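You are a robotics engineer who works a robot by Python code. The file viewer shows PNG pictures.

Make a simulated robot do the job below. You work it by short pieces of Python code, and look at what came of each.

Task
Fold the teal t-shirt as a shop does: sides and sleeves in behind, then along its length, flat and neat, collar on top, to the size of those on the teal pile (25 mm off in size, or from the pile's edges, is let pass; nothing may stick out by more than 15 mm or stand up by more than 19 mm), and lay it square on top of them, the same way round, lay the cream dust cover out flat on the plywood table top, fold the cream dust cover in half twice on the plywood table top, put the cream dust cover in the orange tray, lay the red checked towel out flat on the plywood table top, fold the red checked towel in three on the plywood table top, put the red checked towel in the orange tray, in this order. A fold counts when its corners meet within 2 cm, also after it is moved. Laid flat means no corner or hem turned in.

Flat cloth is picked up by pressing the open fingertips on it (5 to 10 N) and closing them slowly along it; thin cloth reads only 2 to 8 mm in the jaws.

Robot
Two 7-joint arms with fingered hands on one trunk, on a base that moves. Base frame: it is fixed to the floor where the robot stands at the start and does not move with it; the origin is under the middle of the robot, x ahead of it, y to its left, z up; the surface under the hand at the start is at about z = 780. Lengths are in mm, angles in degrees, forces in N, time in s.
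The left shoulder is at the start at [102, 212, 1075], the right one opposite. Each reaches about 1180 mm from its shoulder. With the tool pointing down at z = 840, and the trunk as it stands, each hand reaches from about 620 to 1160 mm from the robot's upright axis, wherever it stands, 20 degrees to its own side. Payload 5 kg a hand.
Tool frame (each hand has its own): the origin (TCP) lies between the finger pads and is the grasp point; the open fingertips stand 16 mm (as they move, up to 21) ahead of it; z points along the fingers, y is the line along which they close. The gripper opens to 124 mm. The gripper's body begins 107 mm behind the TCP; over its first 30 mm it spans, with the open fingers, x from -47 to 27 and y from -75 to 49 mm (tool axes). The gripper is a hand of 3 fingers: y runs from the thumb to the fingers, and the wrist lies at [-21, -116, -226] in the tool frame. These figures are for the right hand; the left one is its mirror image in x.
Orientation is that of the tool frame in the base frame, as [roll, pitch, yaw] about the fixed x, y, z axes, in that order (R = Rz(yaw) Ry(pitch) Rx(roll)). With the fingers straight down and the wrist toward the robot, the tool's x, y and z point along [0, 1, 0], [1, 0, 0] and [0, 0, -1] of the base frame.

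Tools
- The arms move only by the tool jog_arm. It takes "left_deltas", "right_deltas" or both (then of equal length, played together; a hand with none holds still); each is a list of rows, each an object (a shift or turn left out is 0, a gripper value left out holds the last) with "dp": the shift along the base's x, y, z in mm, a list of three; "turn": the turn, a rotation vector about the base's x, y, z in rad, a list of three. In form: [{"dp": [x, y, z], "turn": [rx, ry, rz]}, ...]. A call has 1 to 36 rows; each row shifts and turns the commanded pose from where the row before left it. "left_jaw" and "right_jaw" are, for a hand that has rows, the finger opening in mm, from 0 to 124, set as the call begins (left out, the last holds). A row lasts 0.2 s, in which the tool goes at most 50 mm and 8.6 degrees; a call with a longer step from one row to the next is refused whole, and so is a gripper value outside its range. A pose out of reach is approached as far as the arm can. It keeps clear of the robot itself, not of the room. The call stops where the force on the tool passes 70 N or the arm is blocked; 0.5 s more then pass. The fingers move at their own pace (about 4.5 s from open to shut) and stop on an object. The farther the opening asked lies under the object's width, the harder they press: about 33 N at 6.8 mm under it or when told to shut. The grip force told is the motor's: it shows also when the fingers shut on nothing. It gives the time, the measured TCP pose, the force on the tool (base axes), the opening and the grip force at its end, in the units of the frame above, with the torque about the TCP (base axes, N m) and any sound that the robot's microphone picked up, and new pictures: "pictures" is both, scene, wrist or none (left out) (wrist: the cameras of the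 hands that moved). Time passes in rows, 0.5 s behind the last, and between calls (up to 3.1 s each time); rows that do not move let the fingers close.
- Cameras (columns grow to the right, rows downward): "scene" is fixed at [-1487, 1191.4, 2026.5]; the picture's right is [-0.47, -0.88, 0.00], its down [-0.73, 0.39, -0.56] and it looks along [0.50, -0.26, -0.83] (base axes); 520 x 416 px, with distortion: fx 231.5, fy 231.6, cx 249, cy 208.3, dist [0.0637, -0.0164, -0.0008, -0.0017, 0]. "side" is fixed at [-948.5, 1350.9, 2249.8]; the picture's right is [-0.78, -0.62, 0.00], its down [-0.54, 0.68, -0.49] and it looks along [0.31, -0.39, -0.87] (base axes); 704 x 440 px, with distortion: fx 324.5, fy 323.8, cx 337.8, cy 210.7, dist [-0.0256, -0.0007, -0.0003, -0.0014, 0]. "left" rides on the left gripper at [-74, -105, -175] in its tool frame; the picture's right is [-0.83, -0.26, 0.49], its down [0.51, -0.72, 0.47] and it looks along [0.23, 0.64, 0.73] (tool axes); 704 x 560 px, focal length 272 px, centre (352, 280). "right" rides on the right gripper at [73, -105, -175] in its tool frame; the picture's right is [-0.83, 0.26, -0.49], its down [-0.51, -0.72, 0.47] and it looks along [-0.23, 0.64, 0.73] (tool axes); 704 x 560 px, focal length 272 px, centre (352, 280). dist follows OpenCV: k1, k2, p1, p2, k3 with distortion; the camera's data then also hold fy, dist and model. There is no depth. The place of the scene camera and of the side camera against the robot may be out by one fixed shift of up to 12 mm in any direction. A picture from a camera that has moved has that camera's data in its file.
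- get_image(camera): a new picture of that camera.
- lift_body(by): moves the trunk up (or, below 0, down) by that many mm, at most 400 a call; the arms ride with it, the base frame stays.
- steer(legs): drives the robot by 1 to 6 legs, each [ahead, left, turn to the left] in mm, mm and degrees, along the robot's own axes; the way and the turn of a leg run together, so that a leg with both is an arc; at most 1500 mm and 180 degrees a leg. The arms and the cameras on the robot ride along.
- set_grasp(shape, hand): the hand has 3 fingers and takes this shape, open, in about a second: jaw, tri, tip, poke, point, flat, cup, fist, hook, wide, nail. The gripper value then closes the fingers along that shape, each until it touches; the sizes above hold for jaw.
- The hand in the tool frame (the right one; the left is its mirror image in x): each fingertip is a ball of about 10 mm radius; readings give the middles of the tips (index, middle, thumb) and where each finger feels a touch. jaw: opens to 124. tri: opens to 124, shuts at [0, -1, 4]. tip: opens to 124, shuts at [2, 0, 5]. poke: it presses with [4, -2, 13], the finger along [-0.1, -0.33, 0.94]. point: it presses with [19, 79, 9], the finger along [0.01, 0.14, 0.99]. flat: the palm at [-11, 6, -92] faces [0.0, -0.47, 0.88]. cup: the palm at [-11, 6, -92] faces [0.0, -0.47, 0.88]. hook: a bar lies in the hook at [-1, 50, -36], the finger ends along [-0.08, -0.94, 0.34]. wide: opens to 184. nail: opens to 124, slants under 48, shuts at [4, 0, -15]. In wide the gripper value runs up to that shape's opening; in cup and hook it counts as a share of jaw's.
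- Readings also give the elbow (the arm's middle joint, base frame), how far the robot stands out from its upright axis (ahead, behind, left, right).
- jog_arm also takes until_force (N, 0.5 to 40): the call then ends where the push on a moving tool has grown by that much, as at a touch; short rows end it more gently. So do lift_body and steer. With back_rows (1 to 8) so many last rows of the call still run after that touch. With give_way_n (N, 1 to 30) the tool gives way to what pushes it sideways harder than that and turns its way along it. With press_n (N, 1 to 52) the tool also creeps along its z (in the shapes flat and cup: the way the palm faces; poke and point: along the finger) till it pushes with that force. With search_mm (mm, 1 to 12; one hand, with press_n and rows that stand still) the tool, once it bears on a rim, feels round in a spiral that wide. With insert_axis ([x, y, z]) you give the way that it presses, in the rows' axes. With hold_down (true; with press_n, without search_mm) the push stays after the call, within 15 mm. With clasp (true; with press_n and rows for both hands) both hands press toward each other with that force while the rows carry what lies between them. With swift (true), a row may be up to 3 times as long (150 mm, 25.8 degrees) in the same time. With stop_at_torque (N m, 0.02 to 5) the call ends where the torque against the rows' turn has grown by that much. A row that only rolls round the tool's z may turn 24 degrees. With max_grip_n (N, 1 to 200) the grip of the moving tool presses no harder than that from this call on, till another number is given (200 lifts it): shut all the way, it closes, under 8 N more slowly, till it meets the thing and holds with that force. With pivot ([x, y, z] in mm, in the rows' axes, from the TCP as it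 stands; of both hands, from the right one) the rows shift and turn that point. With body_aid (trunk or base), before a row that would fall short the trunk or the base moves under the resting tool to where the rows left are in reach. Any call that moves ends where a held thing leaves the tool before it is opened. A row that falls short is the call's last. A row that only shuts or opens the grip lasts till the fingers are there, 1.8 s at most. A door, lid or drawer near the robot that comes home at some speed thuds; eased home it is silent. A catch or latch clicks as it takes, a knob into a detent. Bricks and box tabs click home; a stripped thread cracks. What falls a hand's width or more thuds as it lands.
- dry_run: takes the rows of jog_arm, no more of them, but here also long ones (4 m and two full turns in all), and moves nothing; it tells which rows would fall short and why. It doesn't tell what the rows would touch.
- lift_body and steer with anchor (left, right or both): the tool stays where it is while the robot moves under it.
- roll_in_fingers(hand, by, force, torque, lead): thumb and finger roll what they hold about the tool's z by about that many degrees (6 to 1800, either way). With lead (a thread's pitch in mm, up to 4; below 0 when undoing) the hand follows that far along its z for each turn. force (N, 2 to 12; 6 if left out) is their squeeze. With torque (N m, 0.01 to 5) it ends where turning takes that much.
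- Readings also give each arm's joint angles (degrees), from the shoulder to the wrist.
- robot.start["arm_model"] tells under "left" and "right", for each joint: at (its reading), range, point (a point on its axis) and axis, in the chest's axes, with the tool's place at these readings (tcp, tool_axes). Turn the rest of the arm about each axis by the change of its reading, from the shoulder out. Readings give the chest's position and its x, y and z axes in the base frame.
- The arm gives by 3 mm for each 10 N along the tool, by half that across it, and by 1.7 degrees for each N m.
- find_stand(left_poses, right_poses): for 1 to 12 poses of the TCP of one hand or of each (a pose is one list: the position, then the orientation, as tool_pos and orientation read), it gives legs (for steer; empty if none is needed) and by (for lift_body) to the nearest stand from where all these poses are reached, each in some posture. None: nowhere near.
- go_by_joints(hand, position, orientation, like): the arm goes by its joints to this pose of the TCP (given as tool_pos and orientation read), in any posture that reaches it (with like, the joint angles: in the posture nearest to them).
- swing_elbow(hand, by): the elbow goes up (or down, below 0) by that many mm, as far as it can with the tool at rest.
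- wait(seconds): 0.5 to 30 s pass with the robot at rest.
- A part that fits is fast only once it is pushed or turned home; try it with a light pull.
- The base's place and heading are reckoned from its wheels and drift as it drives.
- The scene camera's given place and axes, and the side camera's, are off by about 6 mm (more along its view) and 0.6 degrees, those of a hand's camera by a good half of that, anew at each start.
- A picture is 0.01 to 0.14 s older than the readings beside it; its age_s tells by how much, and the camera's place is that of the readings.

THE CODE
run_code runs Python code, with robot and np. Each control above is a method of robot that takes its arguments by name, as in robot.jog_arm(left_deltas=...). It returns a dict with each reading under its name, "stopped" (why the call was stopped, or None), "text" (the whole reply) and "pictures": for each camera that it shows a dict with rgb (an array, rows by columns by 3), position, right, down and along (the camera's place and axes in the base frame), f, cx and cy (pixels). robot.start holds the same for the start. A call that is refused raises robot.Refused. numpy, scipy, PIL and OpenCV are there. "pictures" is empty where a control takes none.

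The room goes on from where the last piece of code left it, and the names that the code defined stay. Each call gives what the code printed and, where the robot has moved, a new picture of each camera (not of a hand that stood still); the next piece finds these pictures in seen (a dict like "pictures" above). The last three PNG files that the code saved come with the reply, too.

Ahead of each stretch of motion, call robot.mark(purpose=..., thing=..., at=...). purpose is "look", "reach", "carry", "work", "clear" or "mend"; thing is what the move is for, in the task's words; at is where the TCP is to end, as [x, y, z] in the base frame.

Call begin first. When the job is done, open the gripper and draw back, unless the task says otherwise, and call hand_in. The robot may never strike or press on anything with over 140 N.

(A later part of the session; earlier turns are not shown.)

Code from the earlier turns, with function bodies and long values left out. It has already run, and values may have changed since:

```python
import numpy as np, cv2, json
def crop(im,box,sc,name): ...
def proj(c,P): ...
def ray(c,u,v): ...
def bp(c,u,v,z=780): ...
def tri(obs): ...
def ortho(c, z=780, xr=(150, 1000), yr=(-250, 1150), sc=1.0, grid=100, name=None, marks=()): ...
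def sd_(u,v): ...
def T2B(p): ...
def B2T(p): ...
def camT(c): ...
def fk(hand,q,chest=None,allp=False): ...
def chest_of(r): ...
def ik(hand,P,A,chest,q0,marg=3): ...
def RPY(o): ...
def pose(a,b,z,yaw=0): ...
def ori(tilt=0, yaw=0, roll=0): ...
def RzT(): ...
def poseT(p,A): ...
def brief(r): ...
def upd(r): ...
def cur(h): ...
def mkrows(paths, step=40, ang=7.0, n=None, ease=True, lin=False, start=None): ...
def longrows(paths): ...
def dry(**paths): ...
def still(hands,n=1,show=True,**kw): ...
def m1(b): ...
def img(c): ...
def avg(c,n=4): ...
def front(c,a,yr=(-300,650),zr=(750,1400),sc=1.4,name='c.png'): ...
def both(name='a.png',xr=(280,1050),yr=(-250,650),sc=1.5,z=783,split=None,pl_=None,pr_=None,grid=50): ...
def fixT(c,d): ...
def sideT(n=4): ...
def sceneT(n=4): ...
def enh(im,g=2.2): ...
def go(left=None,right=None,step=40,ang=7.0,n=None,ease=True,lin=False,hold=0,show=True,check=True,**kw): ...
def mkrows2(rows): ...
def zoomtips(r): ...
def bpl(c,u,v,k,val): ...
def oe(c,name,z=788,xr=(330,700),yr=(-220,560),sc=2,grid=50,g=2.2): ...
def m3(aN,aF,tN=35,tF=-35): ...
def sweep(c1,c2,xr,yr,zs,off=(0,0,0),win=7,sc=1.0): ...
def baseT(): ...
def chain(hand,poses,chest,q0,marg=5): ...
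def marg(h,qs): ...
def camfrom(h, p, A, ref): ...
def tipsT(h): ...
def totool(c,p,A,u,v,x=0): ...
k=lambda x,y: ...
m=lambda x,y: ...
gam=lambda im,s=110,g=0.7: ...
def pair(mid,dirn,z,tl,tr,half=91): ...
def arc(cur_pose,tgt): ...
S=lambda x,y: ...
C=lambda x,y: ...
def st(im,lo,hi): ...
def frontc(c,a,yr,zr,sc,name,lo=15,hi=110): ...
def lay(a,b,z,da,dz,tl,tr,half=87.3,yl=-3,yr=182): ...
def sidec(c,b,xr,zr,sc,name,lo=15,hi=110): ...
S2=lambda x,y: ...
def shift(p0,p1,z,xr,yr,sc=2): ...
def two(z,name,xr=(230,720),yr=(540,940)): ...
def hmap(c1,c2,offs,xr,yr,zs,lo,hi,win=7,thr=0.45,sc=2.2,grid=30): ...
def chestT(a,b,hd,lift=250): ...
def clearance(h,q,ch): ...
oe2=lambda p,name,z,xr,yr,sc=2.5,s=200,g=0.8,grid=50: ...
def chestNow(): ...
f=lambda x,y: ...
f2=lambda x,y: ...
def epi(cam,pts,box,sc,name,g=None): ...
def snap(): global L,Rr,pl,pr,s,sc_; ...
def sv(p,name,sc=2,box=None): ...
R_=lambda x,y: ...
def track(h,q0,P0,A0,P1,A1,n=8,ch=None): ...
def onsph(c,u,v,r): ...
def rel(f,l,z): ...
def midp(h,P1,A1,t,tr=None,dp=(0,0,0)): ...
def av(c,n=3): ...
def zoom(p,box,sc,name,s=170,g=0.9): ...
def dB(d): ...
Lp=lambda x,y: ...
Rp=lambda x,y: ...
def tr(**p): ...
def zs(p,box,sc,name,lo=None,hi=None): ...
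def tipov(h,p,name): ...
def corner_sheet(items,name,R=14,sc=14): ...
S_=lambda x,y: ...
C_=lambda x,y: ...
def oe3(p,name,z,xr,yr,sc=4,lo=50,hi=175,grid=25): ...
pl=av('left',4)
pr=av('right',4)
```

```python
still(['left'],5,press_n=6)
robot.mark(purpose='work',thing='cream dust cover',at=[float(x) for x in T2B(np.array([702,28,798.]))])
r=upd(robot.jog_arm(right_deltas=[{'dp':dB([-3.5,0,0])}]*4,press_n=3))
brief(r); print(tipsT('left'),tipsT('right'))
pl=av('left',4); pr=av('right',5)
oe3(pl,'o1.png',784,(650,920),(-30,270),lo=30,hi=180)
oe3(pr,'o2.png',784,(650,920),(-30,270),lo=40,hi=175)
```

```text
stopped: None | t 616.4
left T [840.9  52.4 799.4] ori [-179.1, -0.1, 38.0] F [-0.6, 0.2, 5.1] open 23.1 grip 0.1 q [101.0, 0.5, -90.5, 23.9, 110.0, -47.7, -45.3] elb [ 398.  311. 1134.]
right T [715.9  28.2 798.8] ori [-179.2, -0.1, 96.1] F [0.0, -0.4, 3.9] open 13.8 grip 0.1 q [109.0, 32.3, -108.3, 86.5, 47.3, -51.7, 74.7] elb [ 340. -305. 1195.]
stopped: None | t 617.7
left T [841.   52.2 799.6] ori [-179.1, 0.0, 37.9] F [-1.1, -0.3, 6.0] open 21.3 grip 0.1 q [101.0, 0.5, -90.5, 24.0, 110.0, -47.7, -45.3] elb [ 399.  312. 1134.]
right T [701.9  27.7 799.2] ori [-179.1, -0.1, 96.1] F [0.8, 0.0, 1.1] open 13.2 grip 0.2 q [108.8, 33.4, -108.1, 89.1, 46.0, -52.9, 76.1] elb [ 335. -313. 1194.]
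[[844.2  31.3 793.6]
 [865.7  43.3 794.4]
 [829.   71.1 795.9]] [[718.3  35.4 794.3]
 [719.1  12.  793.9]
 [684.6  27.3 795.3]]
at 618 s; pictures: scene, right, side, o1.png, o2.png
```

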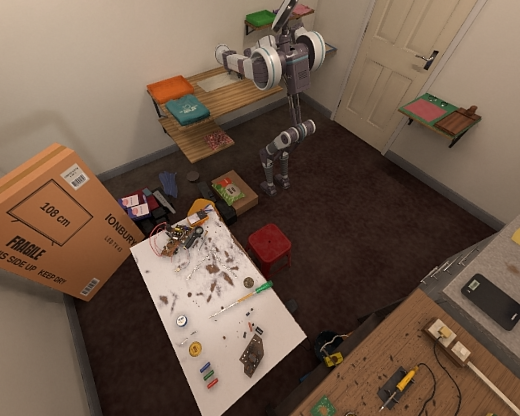

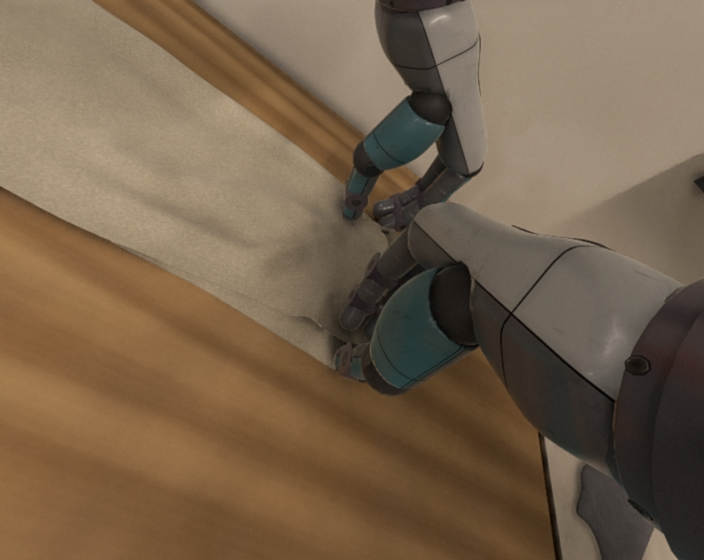

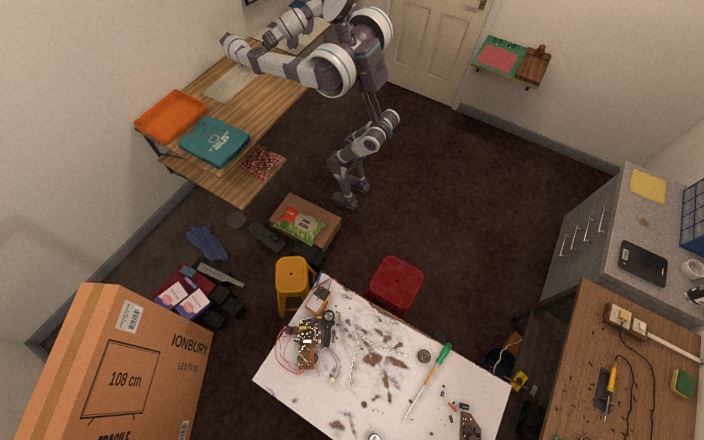

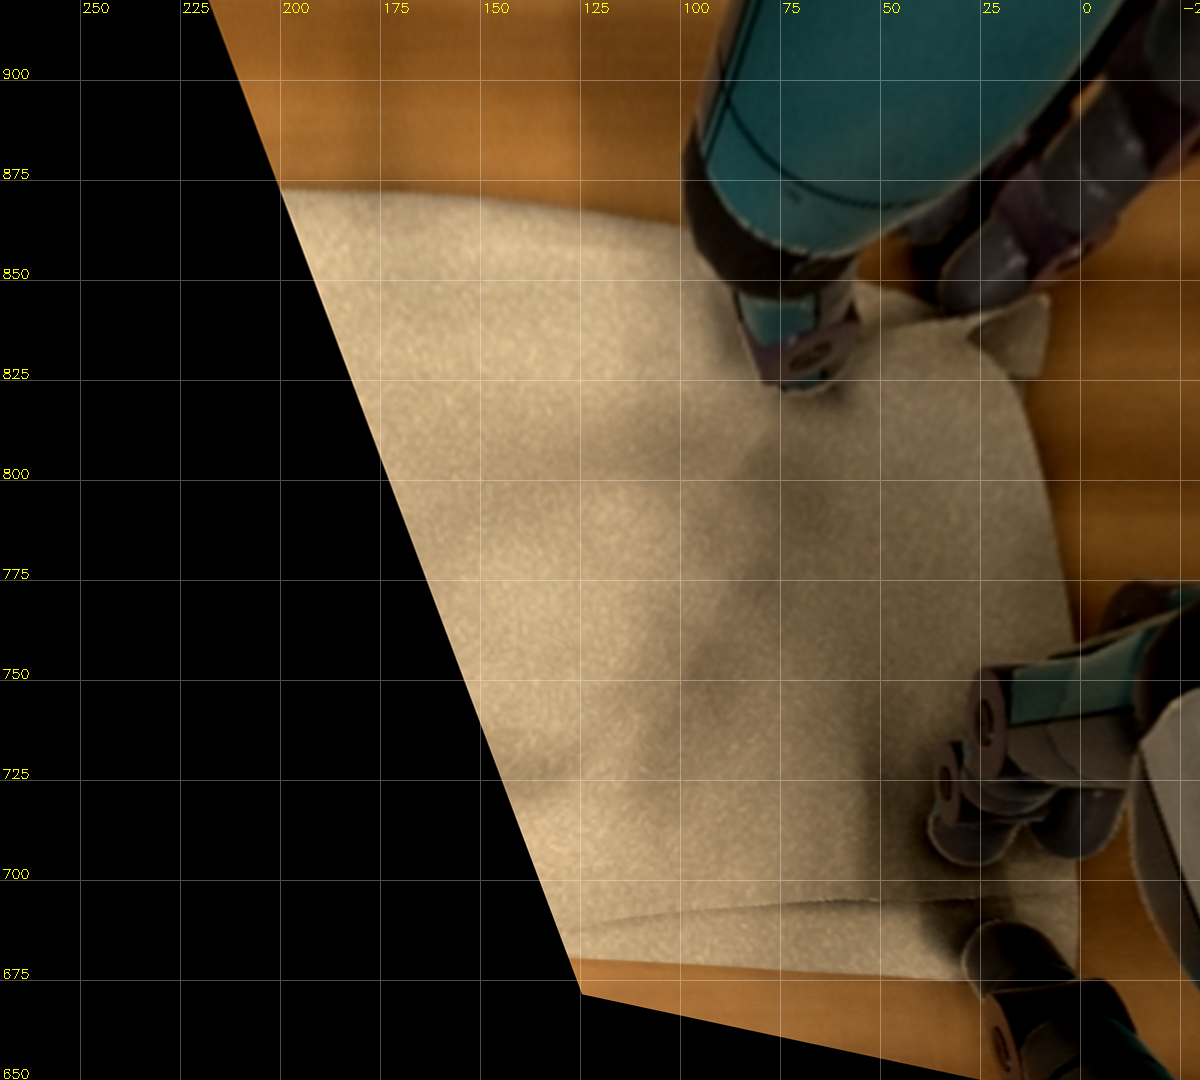

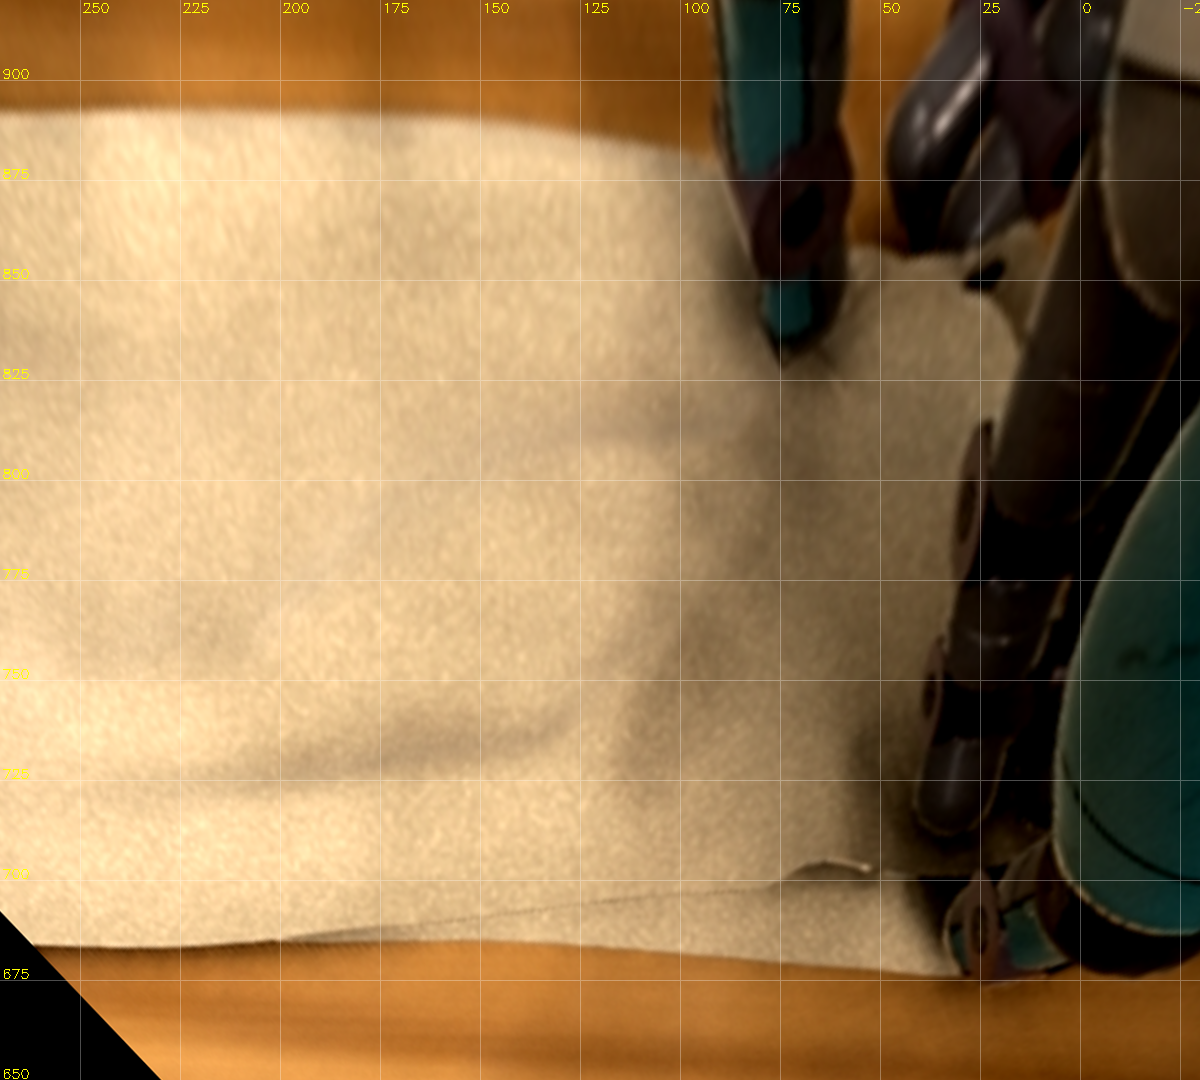

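```python
robot.mark(purpose='work',thing='cream dust cover',at=[float(x) for x in T2B(np.array([690,28,798.]))])
r=upd(robot.jog_arm(right_deltas=[{'dp':dB([-3,0,0])}]*4,press_n=3.5))
brief(r); print(tipsT('left'),tipsT('right'))
pl=av('left',4); pr=av('right',5)
oe3(pl,'o1.png',784,(640,910),(-30,270),lo=30,hi=180)
oe3(pr,'o2.png',784,(640,910),(-30,270),lo=40,hi=175)
```

```text
stopped: None | t 619.1
left T [840.9  52.4 799.2] ori [-179.1, 0.0, 37.9] F [-0.4, 0.0, 4.1] open 23.4 grip 0.0 q [101.0, 0.5, -90.5, 23.9, 110.0, -47.7, -45.3] elb [ 398.  311. 1134.]
right T [690.8  28.5 799. ] ori [-179.3, -0.1, 96.2] F [1.8, 0.3, 3.2] open 13.8 grip 0.1 q [108.5, 34.3, -107.9, 91.2, 44.7, -53.7, 77.3] elb [ 331. -320. 1193.]
[[845.3  29.9 793.8]
 [865.7  43.6 794. ]
 [829.   71.3 796.3]] [[707.8  37.7 794.1]
 [708.1  12.7 793.8]
 [673.5  28.  795. ]]
at 620 s; pictures: scene, right, side, o1.png, o2.png
```

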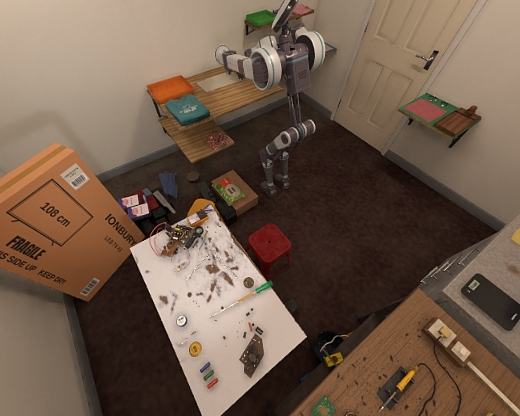

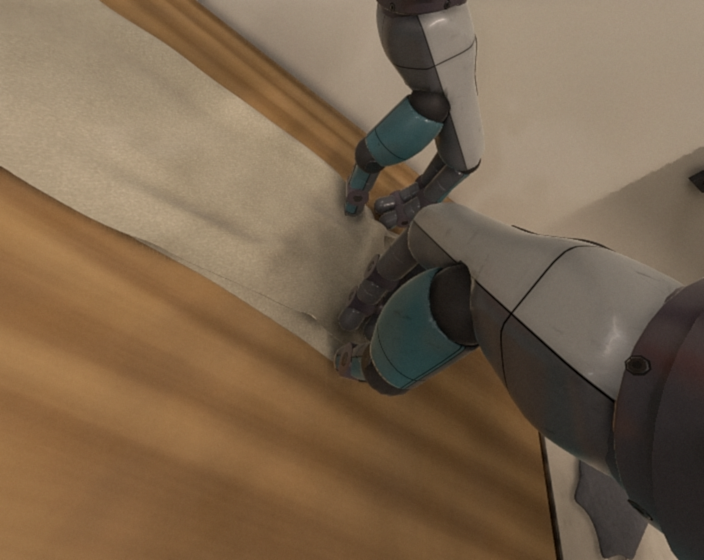

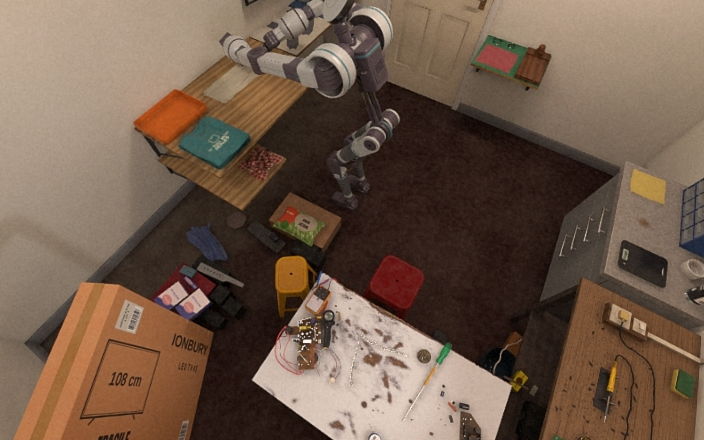

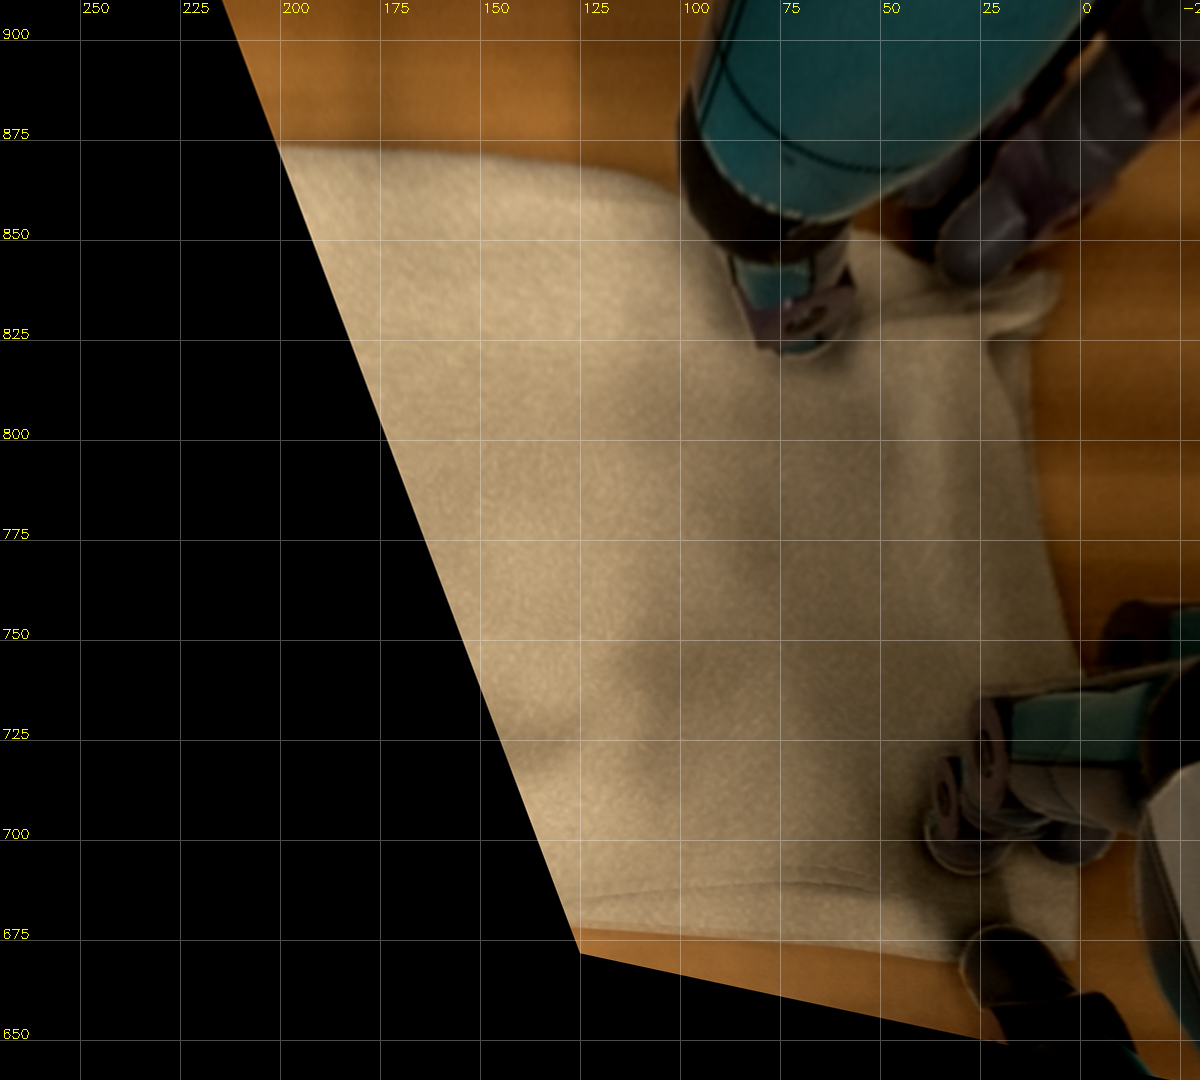

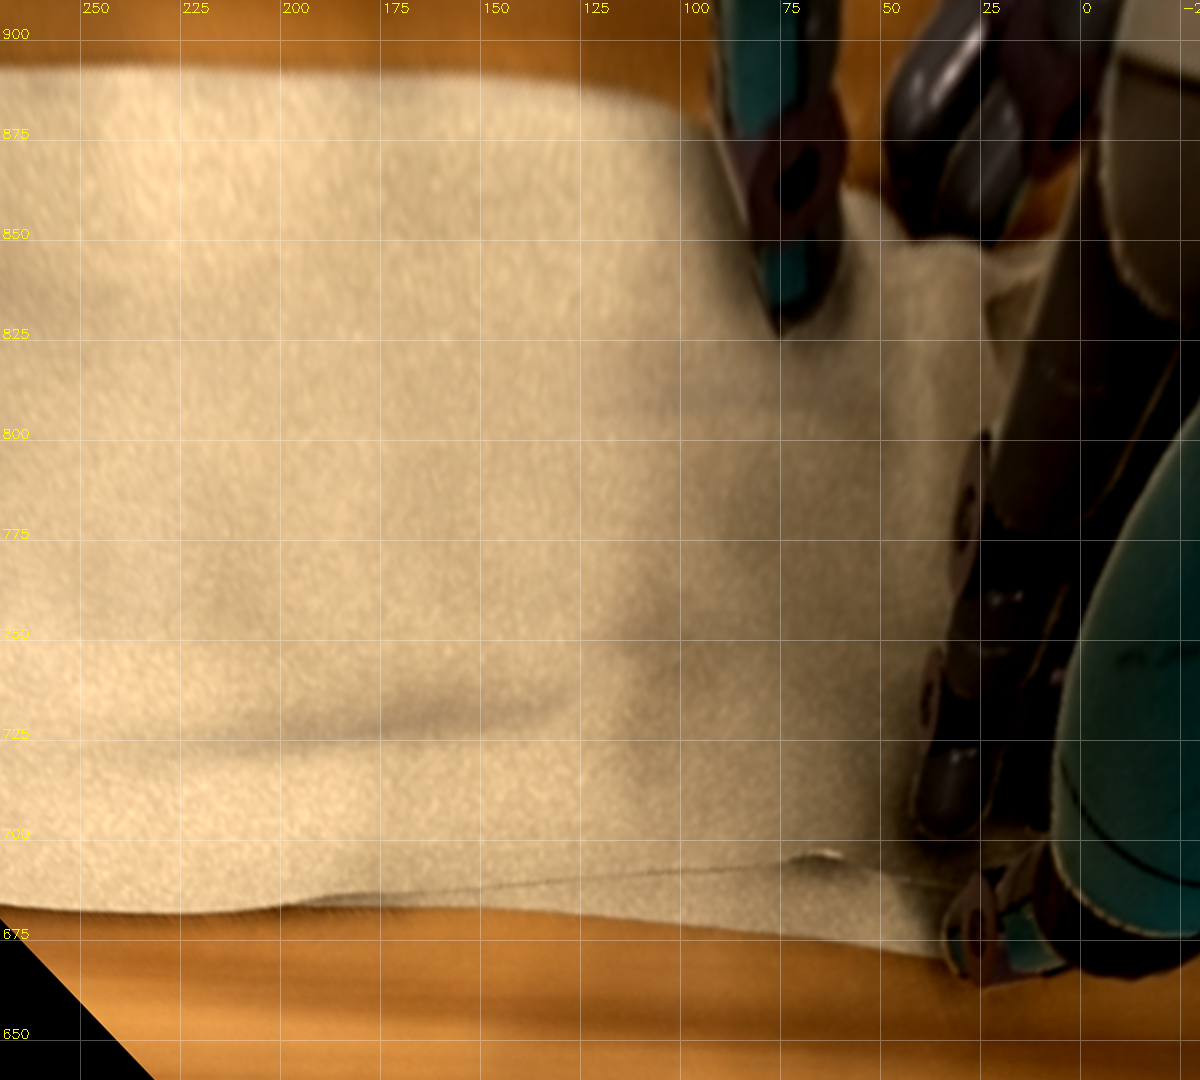

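```python
pl=av('left',8)
zs(pl,(330,240,480,380),7,'a0.png',30,140)
zs(pl,(480,230,690,400),6,'a1.png',30,150)
zs(pr,(320,170,430,270),8,'a2.png',30,150)
```

```text
at 620 s; pictures: a0.png, a1.png, a2.png
```

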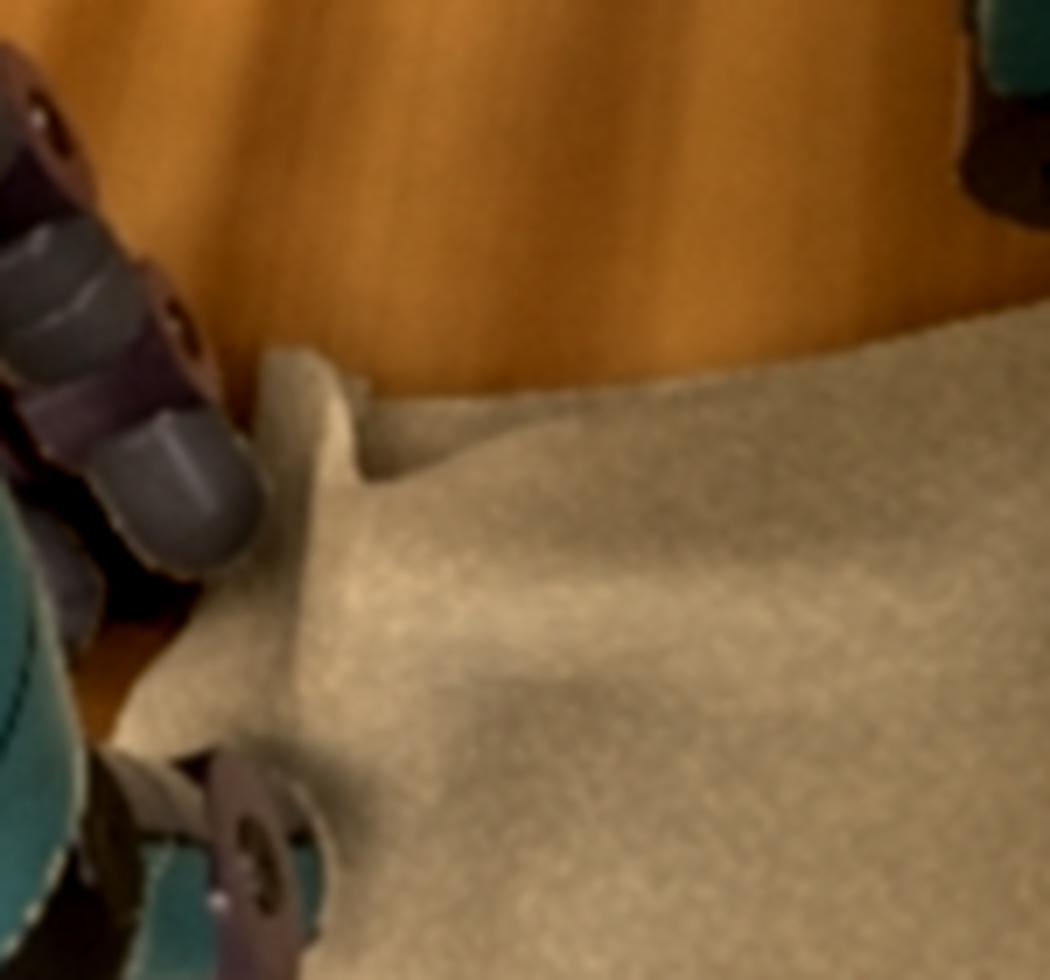

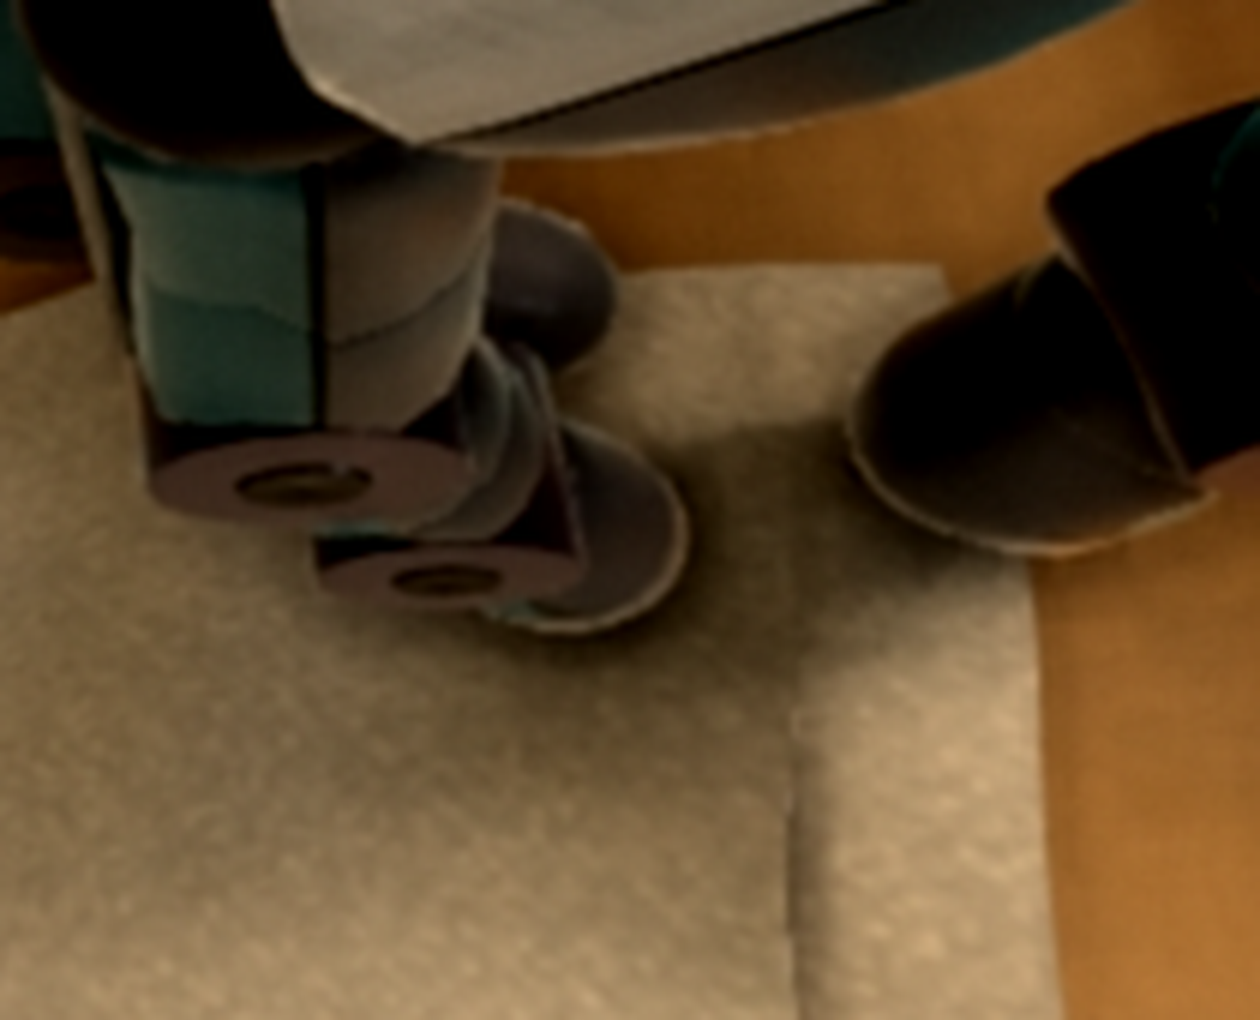

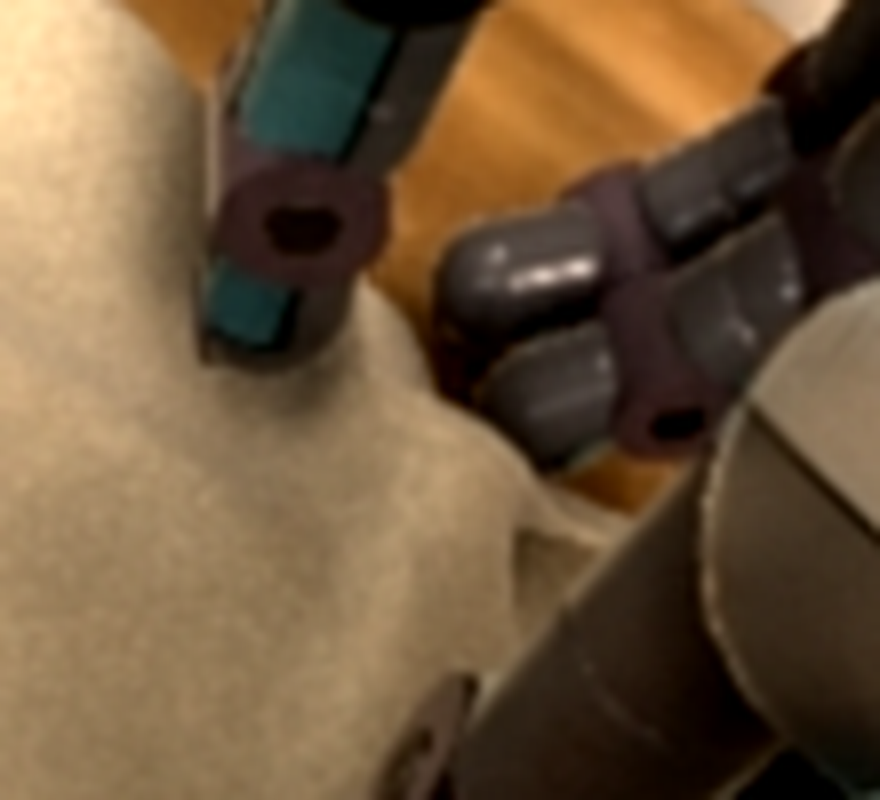

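```python
robot.mark(purpose='clear',thing='cream dust cover',at=[float(x) for x in T2B(np.array([850,58,835.]))])
go(left=[((845,54,815),ori(-1,-58)),((850,58,836),ori(-1,-58))],step=15)
pl=av('left',6); pr=av('right',5)
oe3(pl,'o1.png',784,(640,910),(-30,270),lo=30,hi=180)
oe3(pr,'o2.png',784,(640,910),(-30,270),lo=40,hi=175)
zs(pl,(330,240,480,400),7,'a0.png',30,150)
```

```text
stopped: None | t 621.1
left T [850.6  58.  833.6] ori [-179.2, 0.0, 38.4] F [0.4, 0.5, 0.1] open 22.2 grip 0.0 q [103.1, 1.4, -89.6, 25.2, 108.9, -49.5, -43.4] elb [ 404.  320. 1151.]
right T [690.6  28.3 798.2] ori [-179.2, -0.1, 96.2] F [-0.1, 0.0, 3.6] open 13.8 grip 0.2 q [108.5, 34.3, -107.9, 91.2, 44.9, -53.7, 77.2] elb [ 331. -320. 1193.]
at 621 s; pictures: scene, left, side, o1.png, o2.png, a0.png
```

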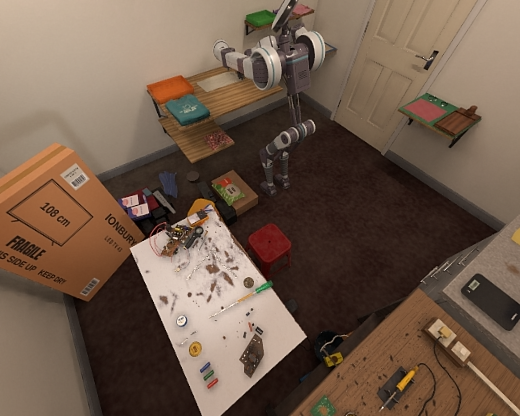

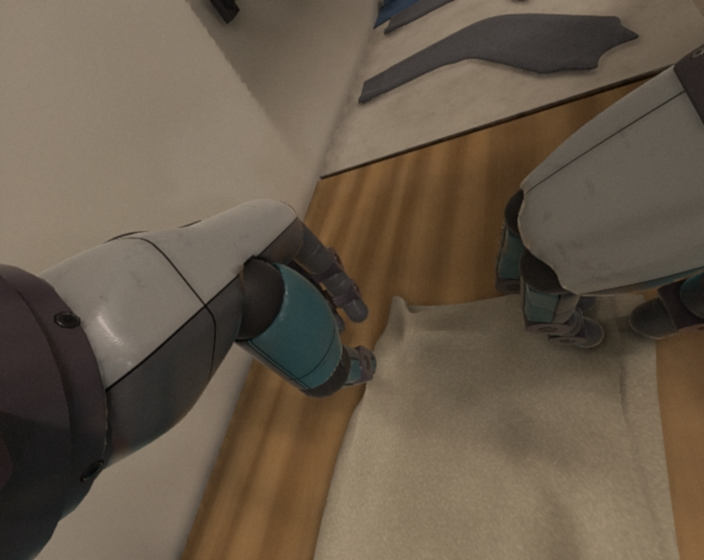

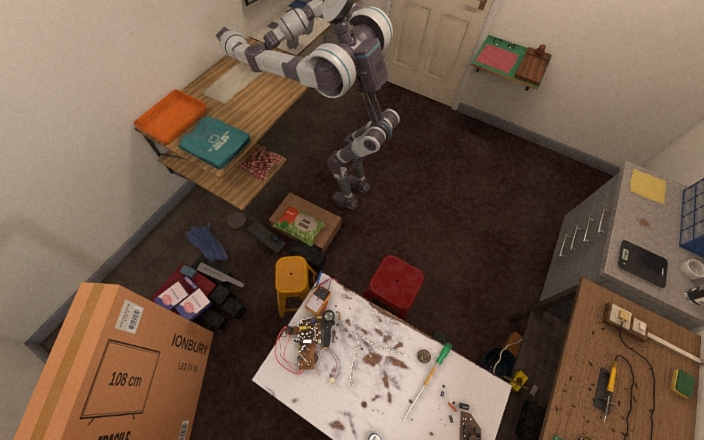

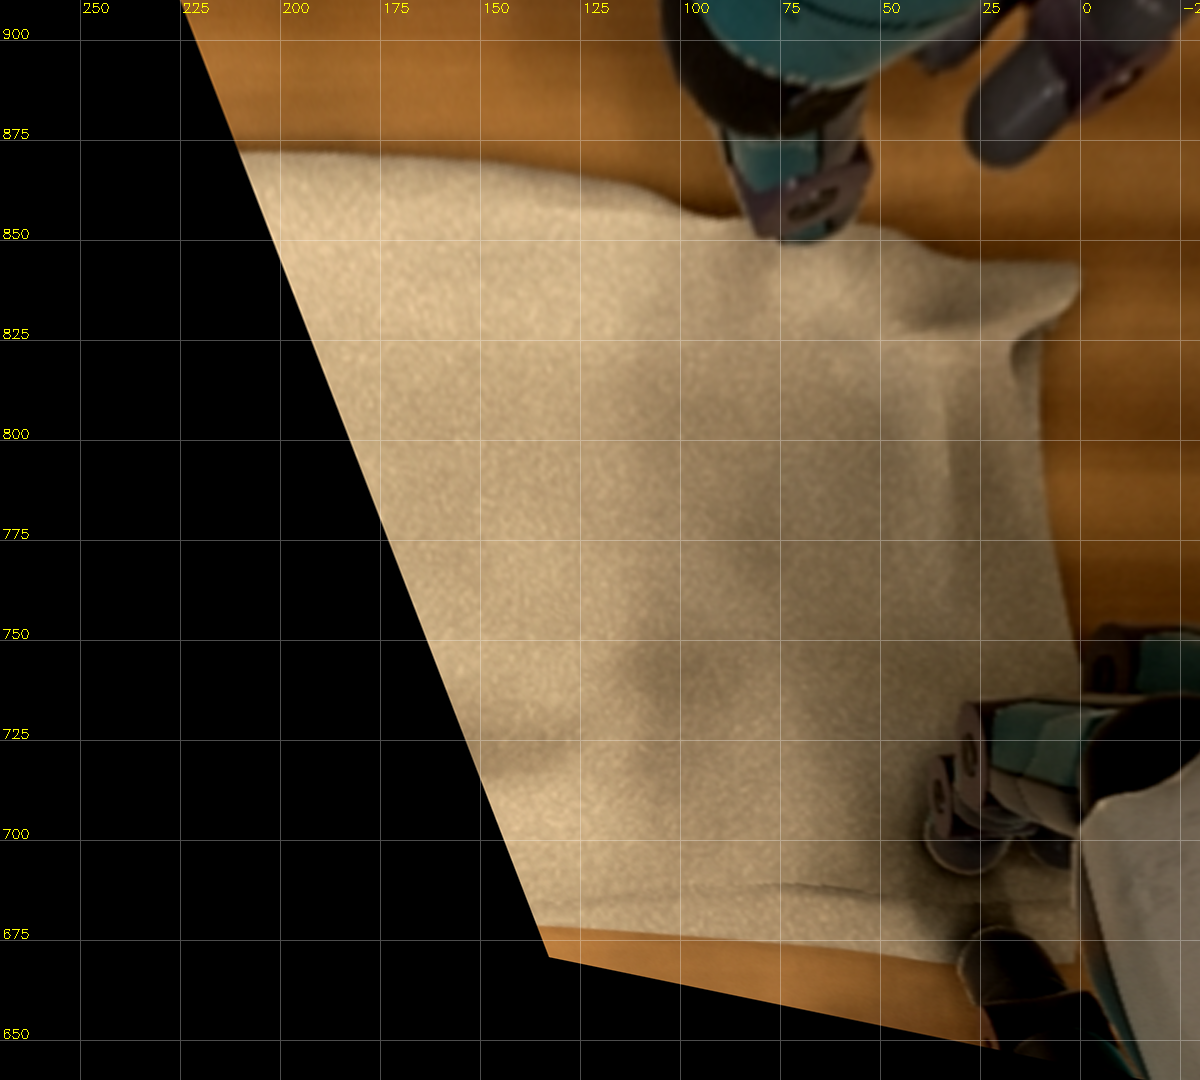

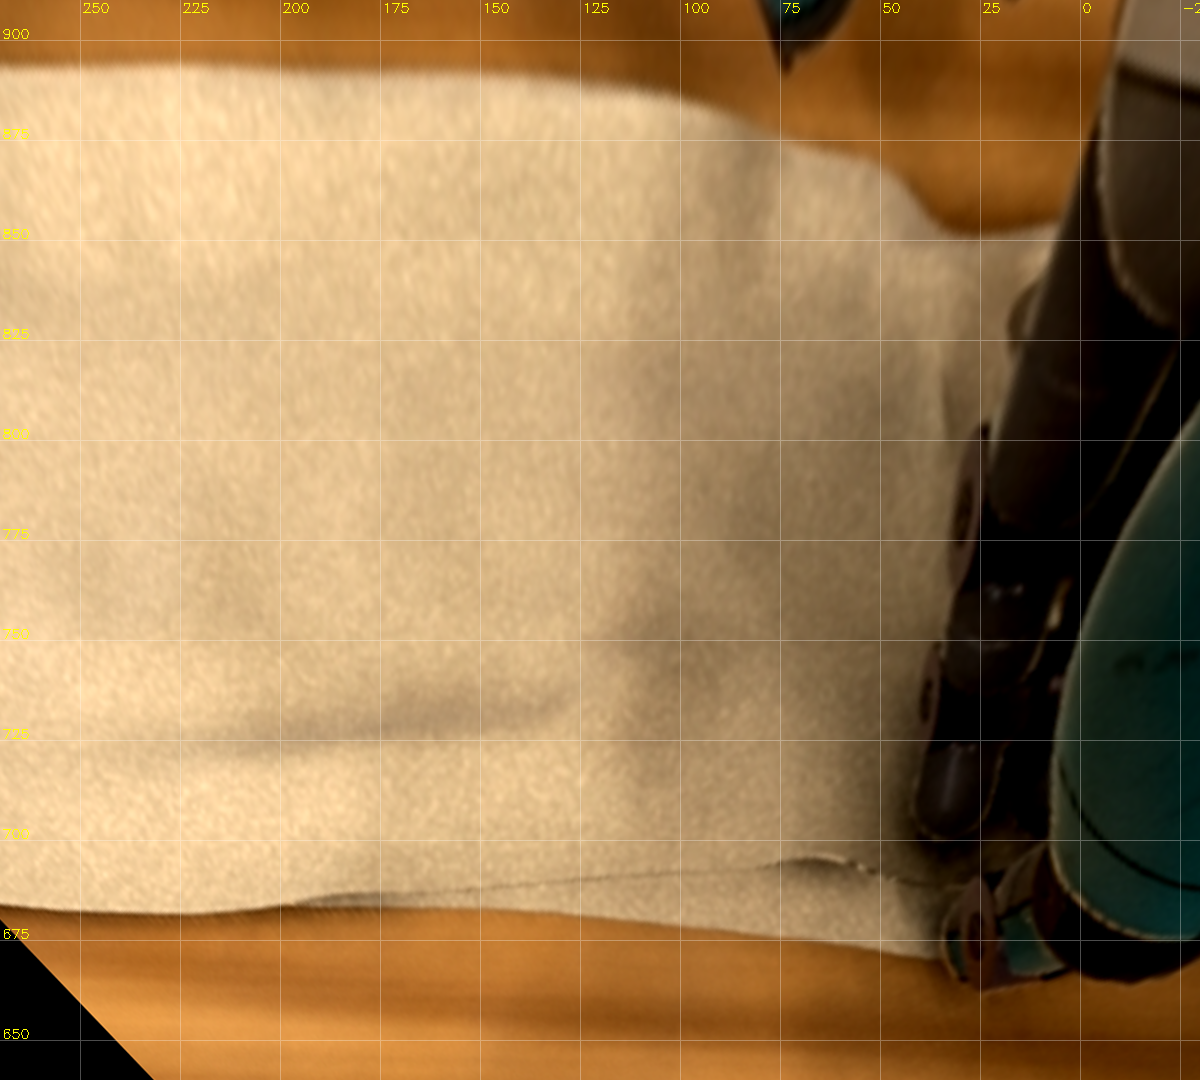

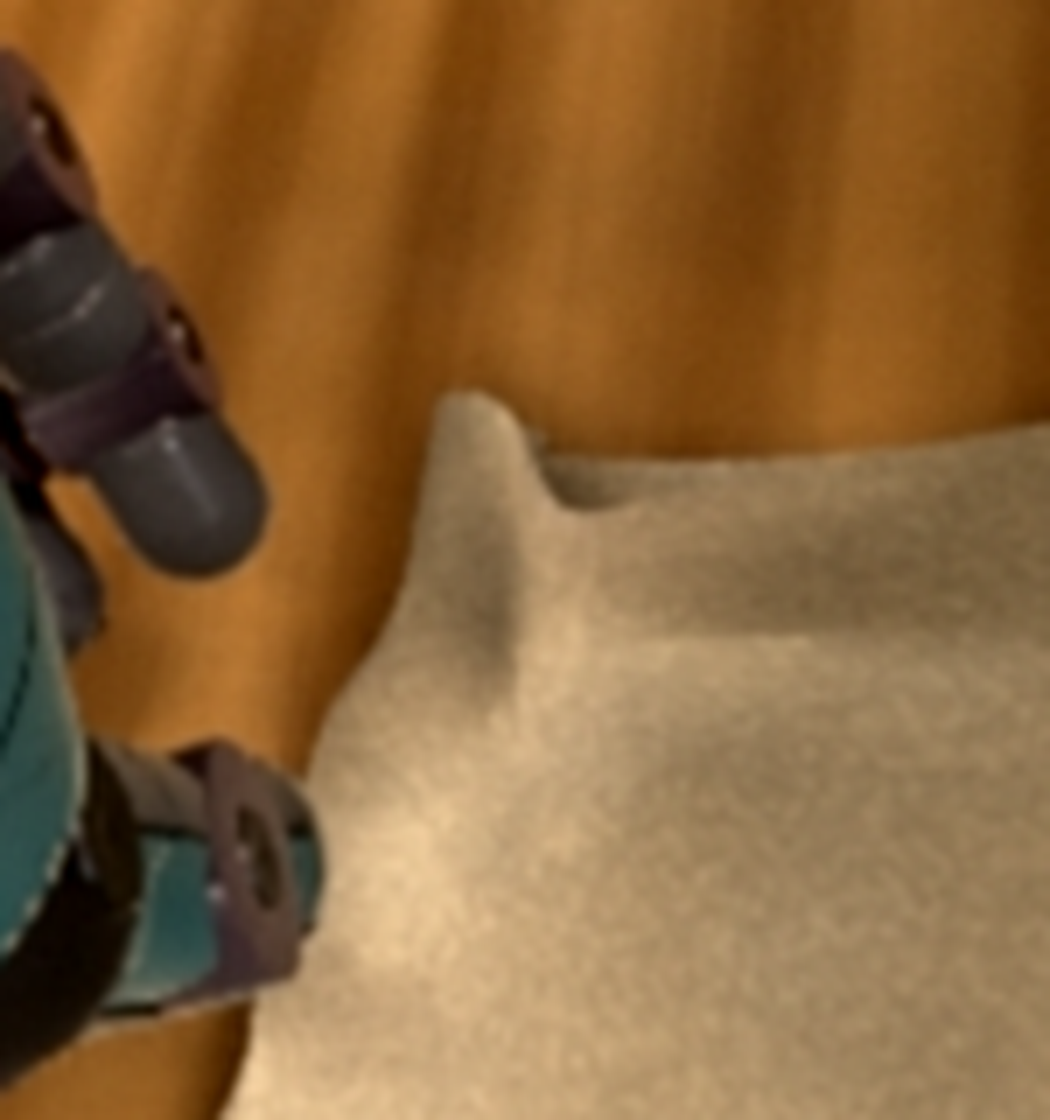

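```python
robot.mark(purpose='work',thing='cream dust cover',at=[float(x) for x in T2B(np.array([680,28,799.]))])
# tilt -4 deg about +b axis raises the thumb
ax=np.array(dB([0,1,0]))
rows=[{'dp':dB([-1.5,0,0.6]),'turn':[float(x) for x in ax*np.radians(2.0)]}]*2+[{'dp':dB([-2.7,0,0])}]*3
r=upd(robot.jog_arm(right_deltas=rows,press_n=2.5))
brief(r); print(tipsT('right'))
pl=av('left',6); pr=av('right',5)
oe3(pl,'o1.png',784,(640,910),(-30,270),lo=30,hi=180)
oe3(pr,'o2.png',784,(640,910),(-30,270),lo=40,hi=175)
```

```text
stopped: None | t 622.6
left T [850.6  58.  833.9] ori [-179.2, 0.0, 38.4] F [0.3, 0.7, 0.0] open 22.2 grip 0.1 q [103.1, 1.6, -89.6, 25.5, 108.8, -49.5, -43.2] elb [ 404.  321. 1151.]
right T [679.2  27.7 799.8] ori [-175.1, 0.2, 96.4] F [0.7, -0.1, 0.9] open 14.4 grip 0.1 q [109.3, 34.2, -107.8, 90.9, 50.7, -55.0, 73.3] elb [ 332. -320. 1198.]
[[694.2  36.7 793.8]
 [695.7  11.8 793.2]
 [661.8  27.2 797.1]]
at 623 s; pictures: scene, right, side, o1.png, o2.png
```

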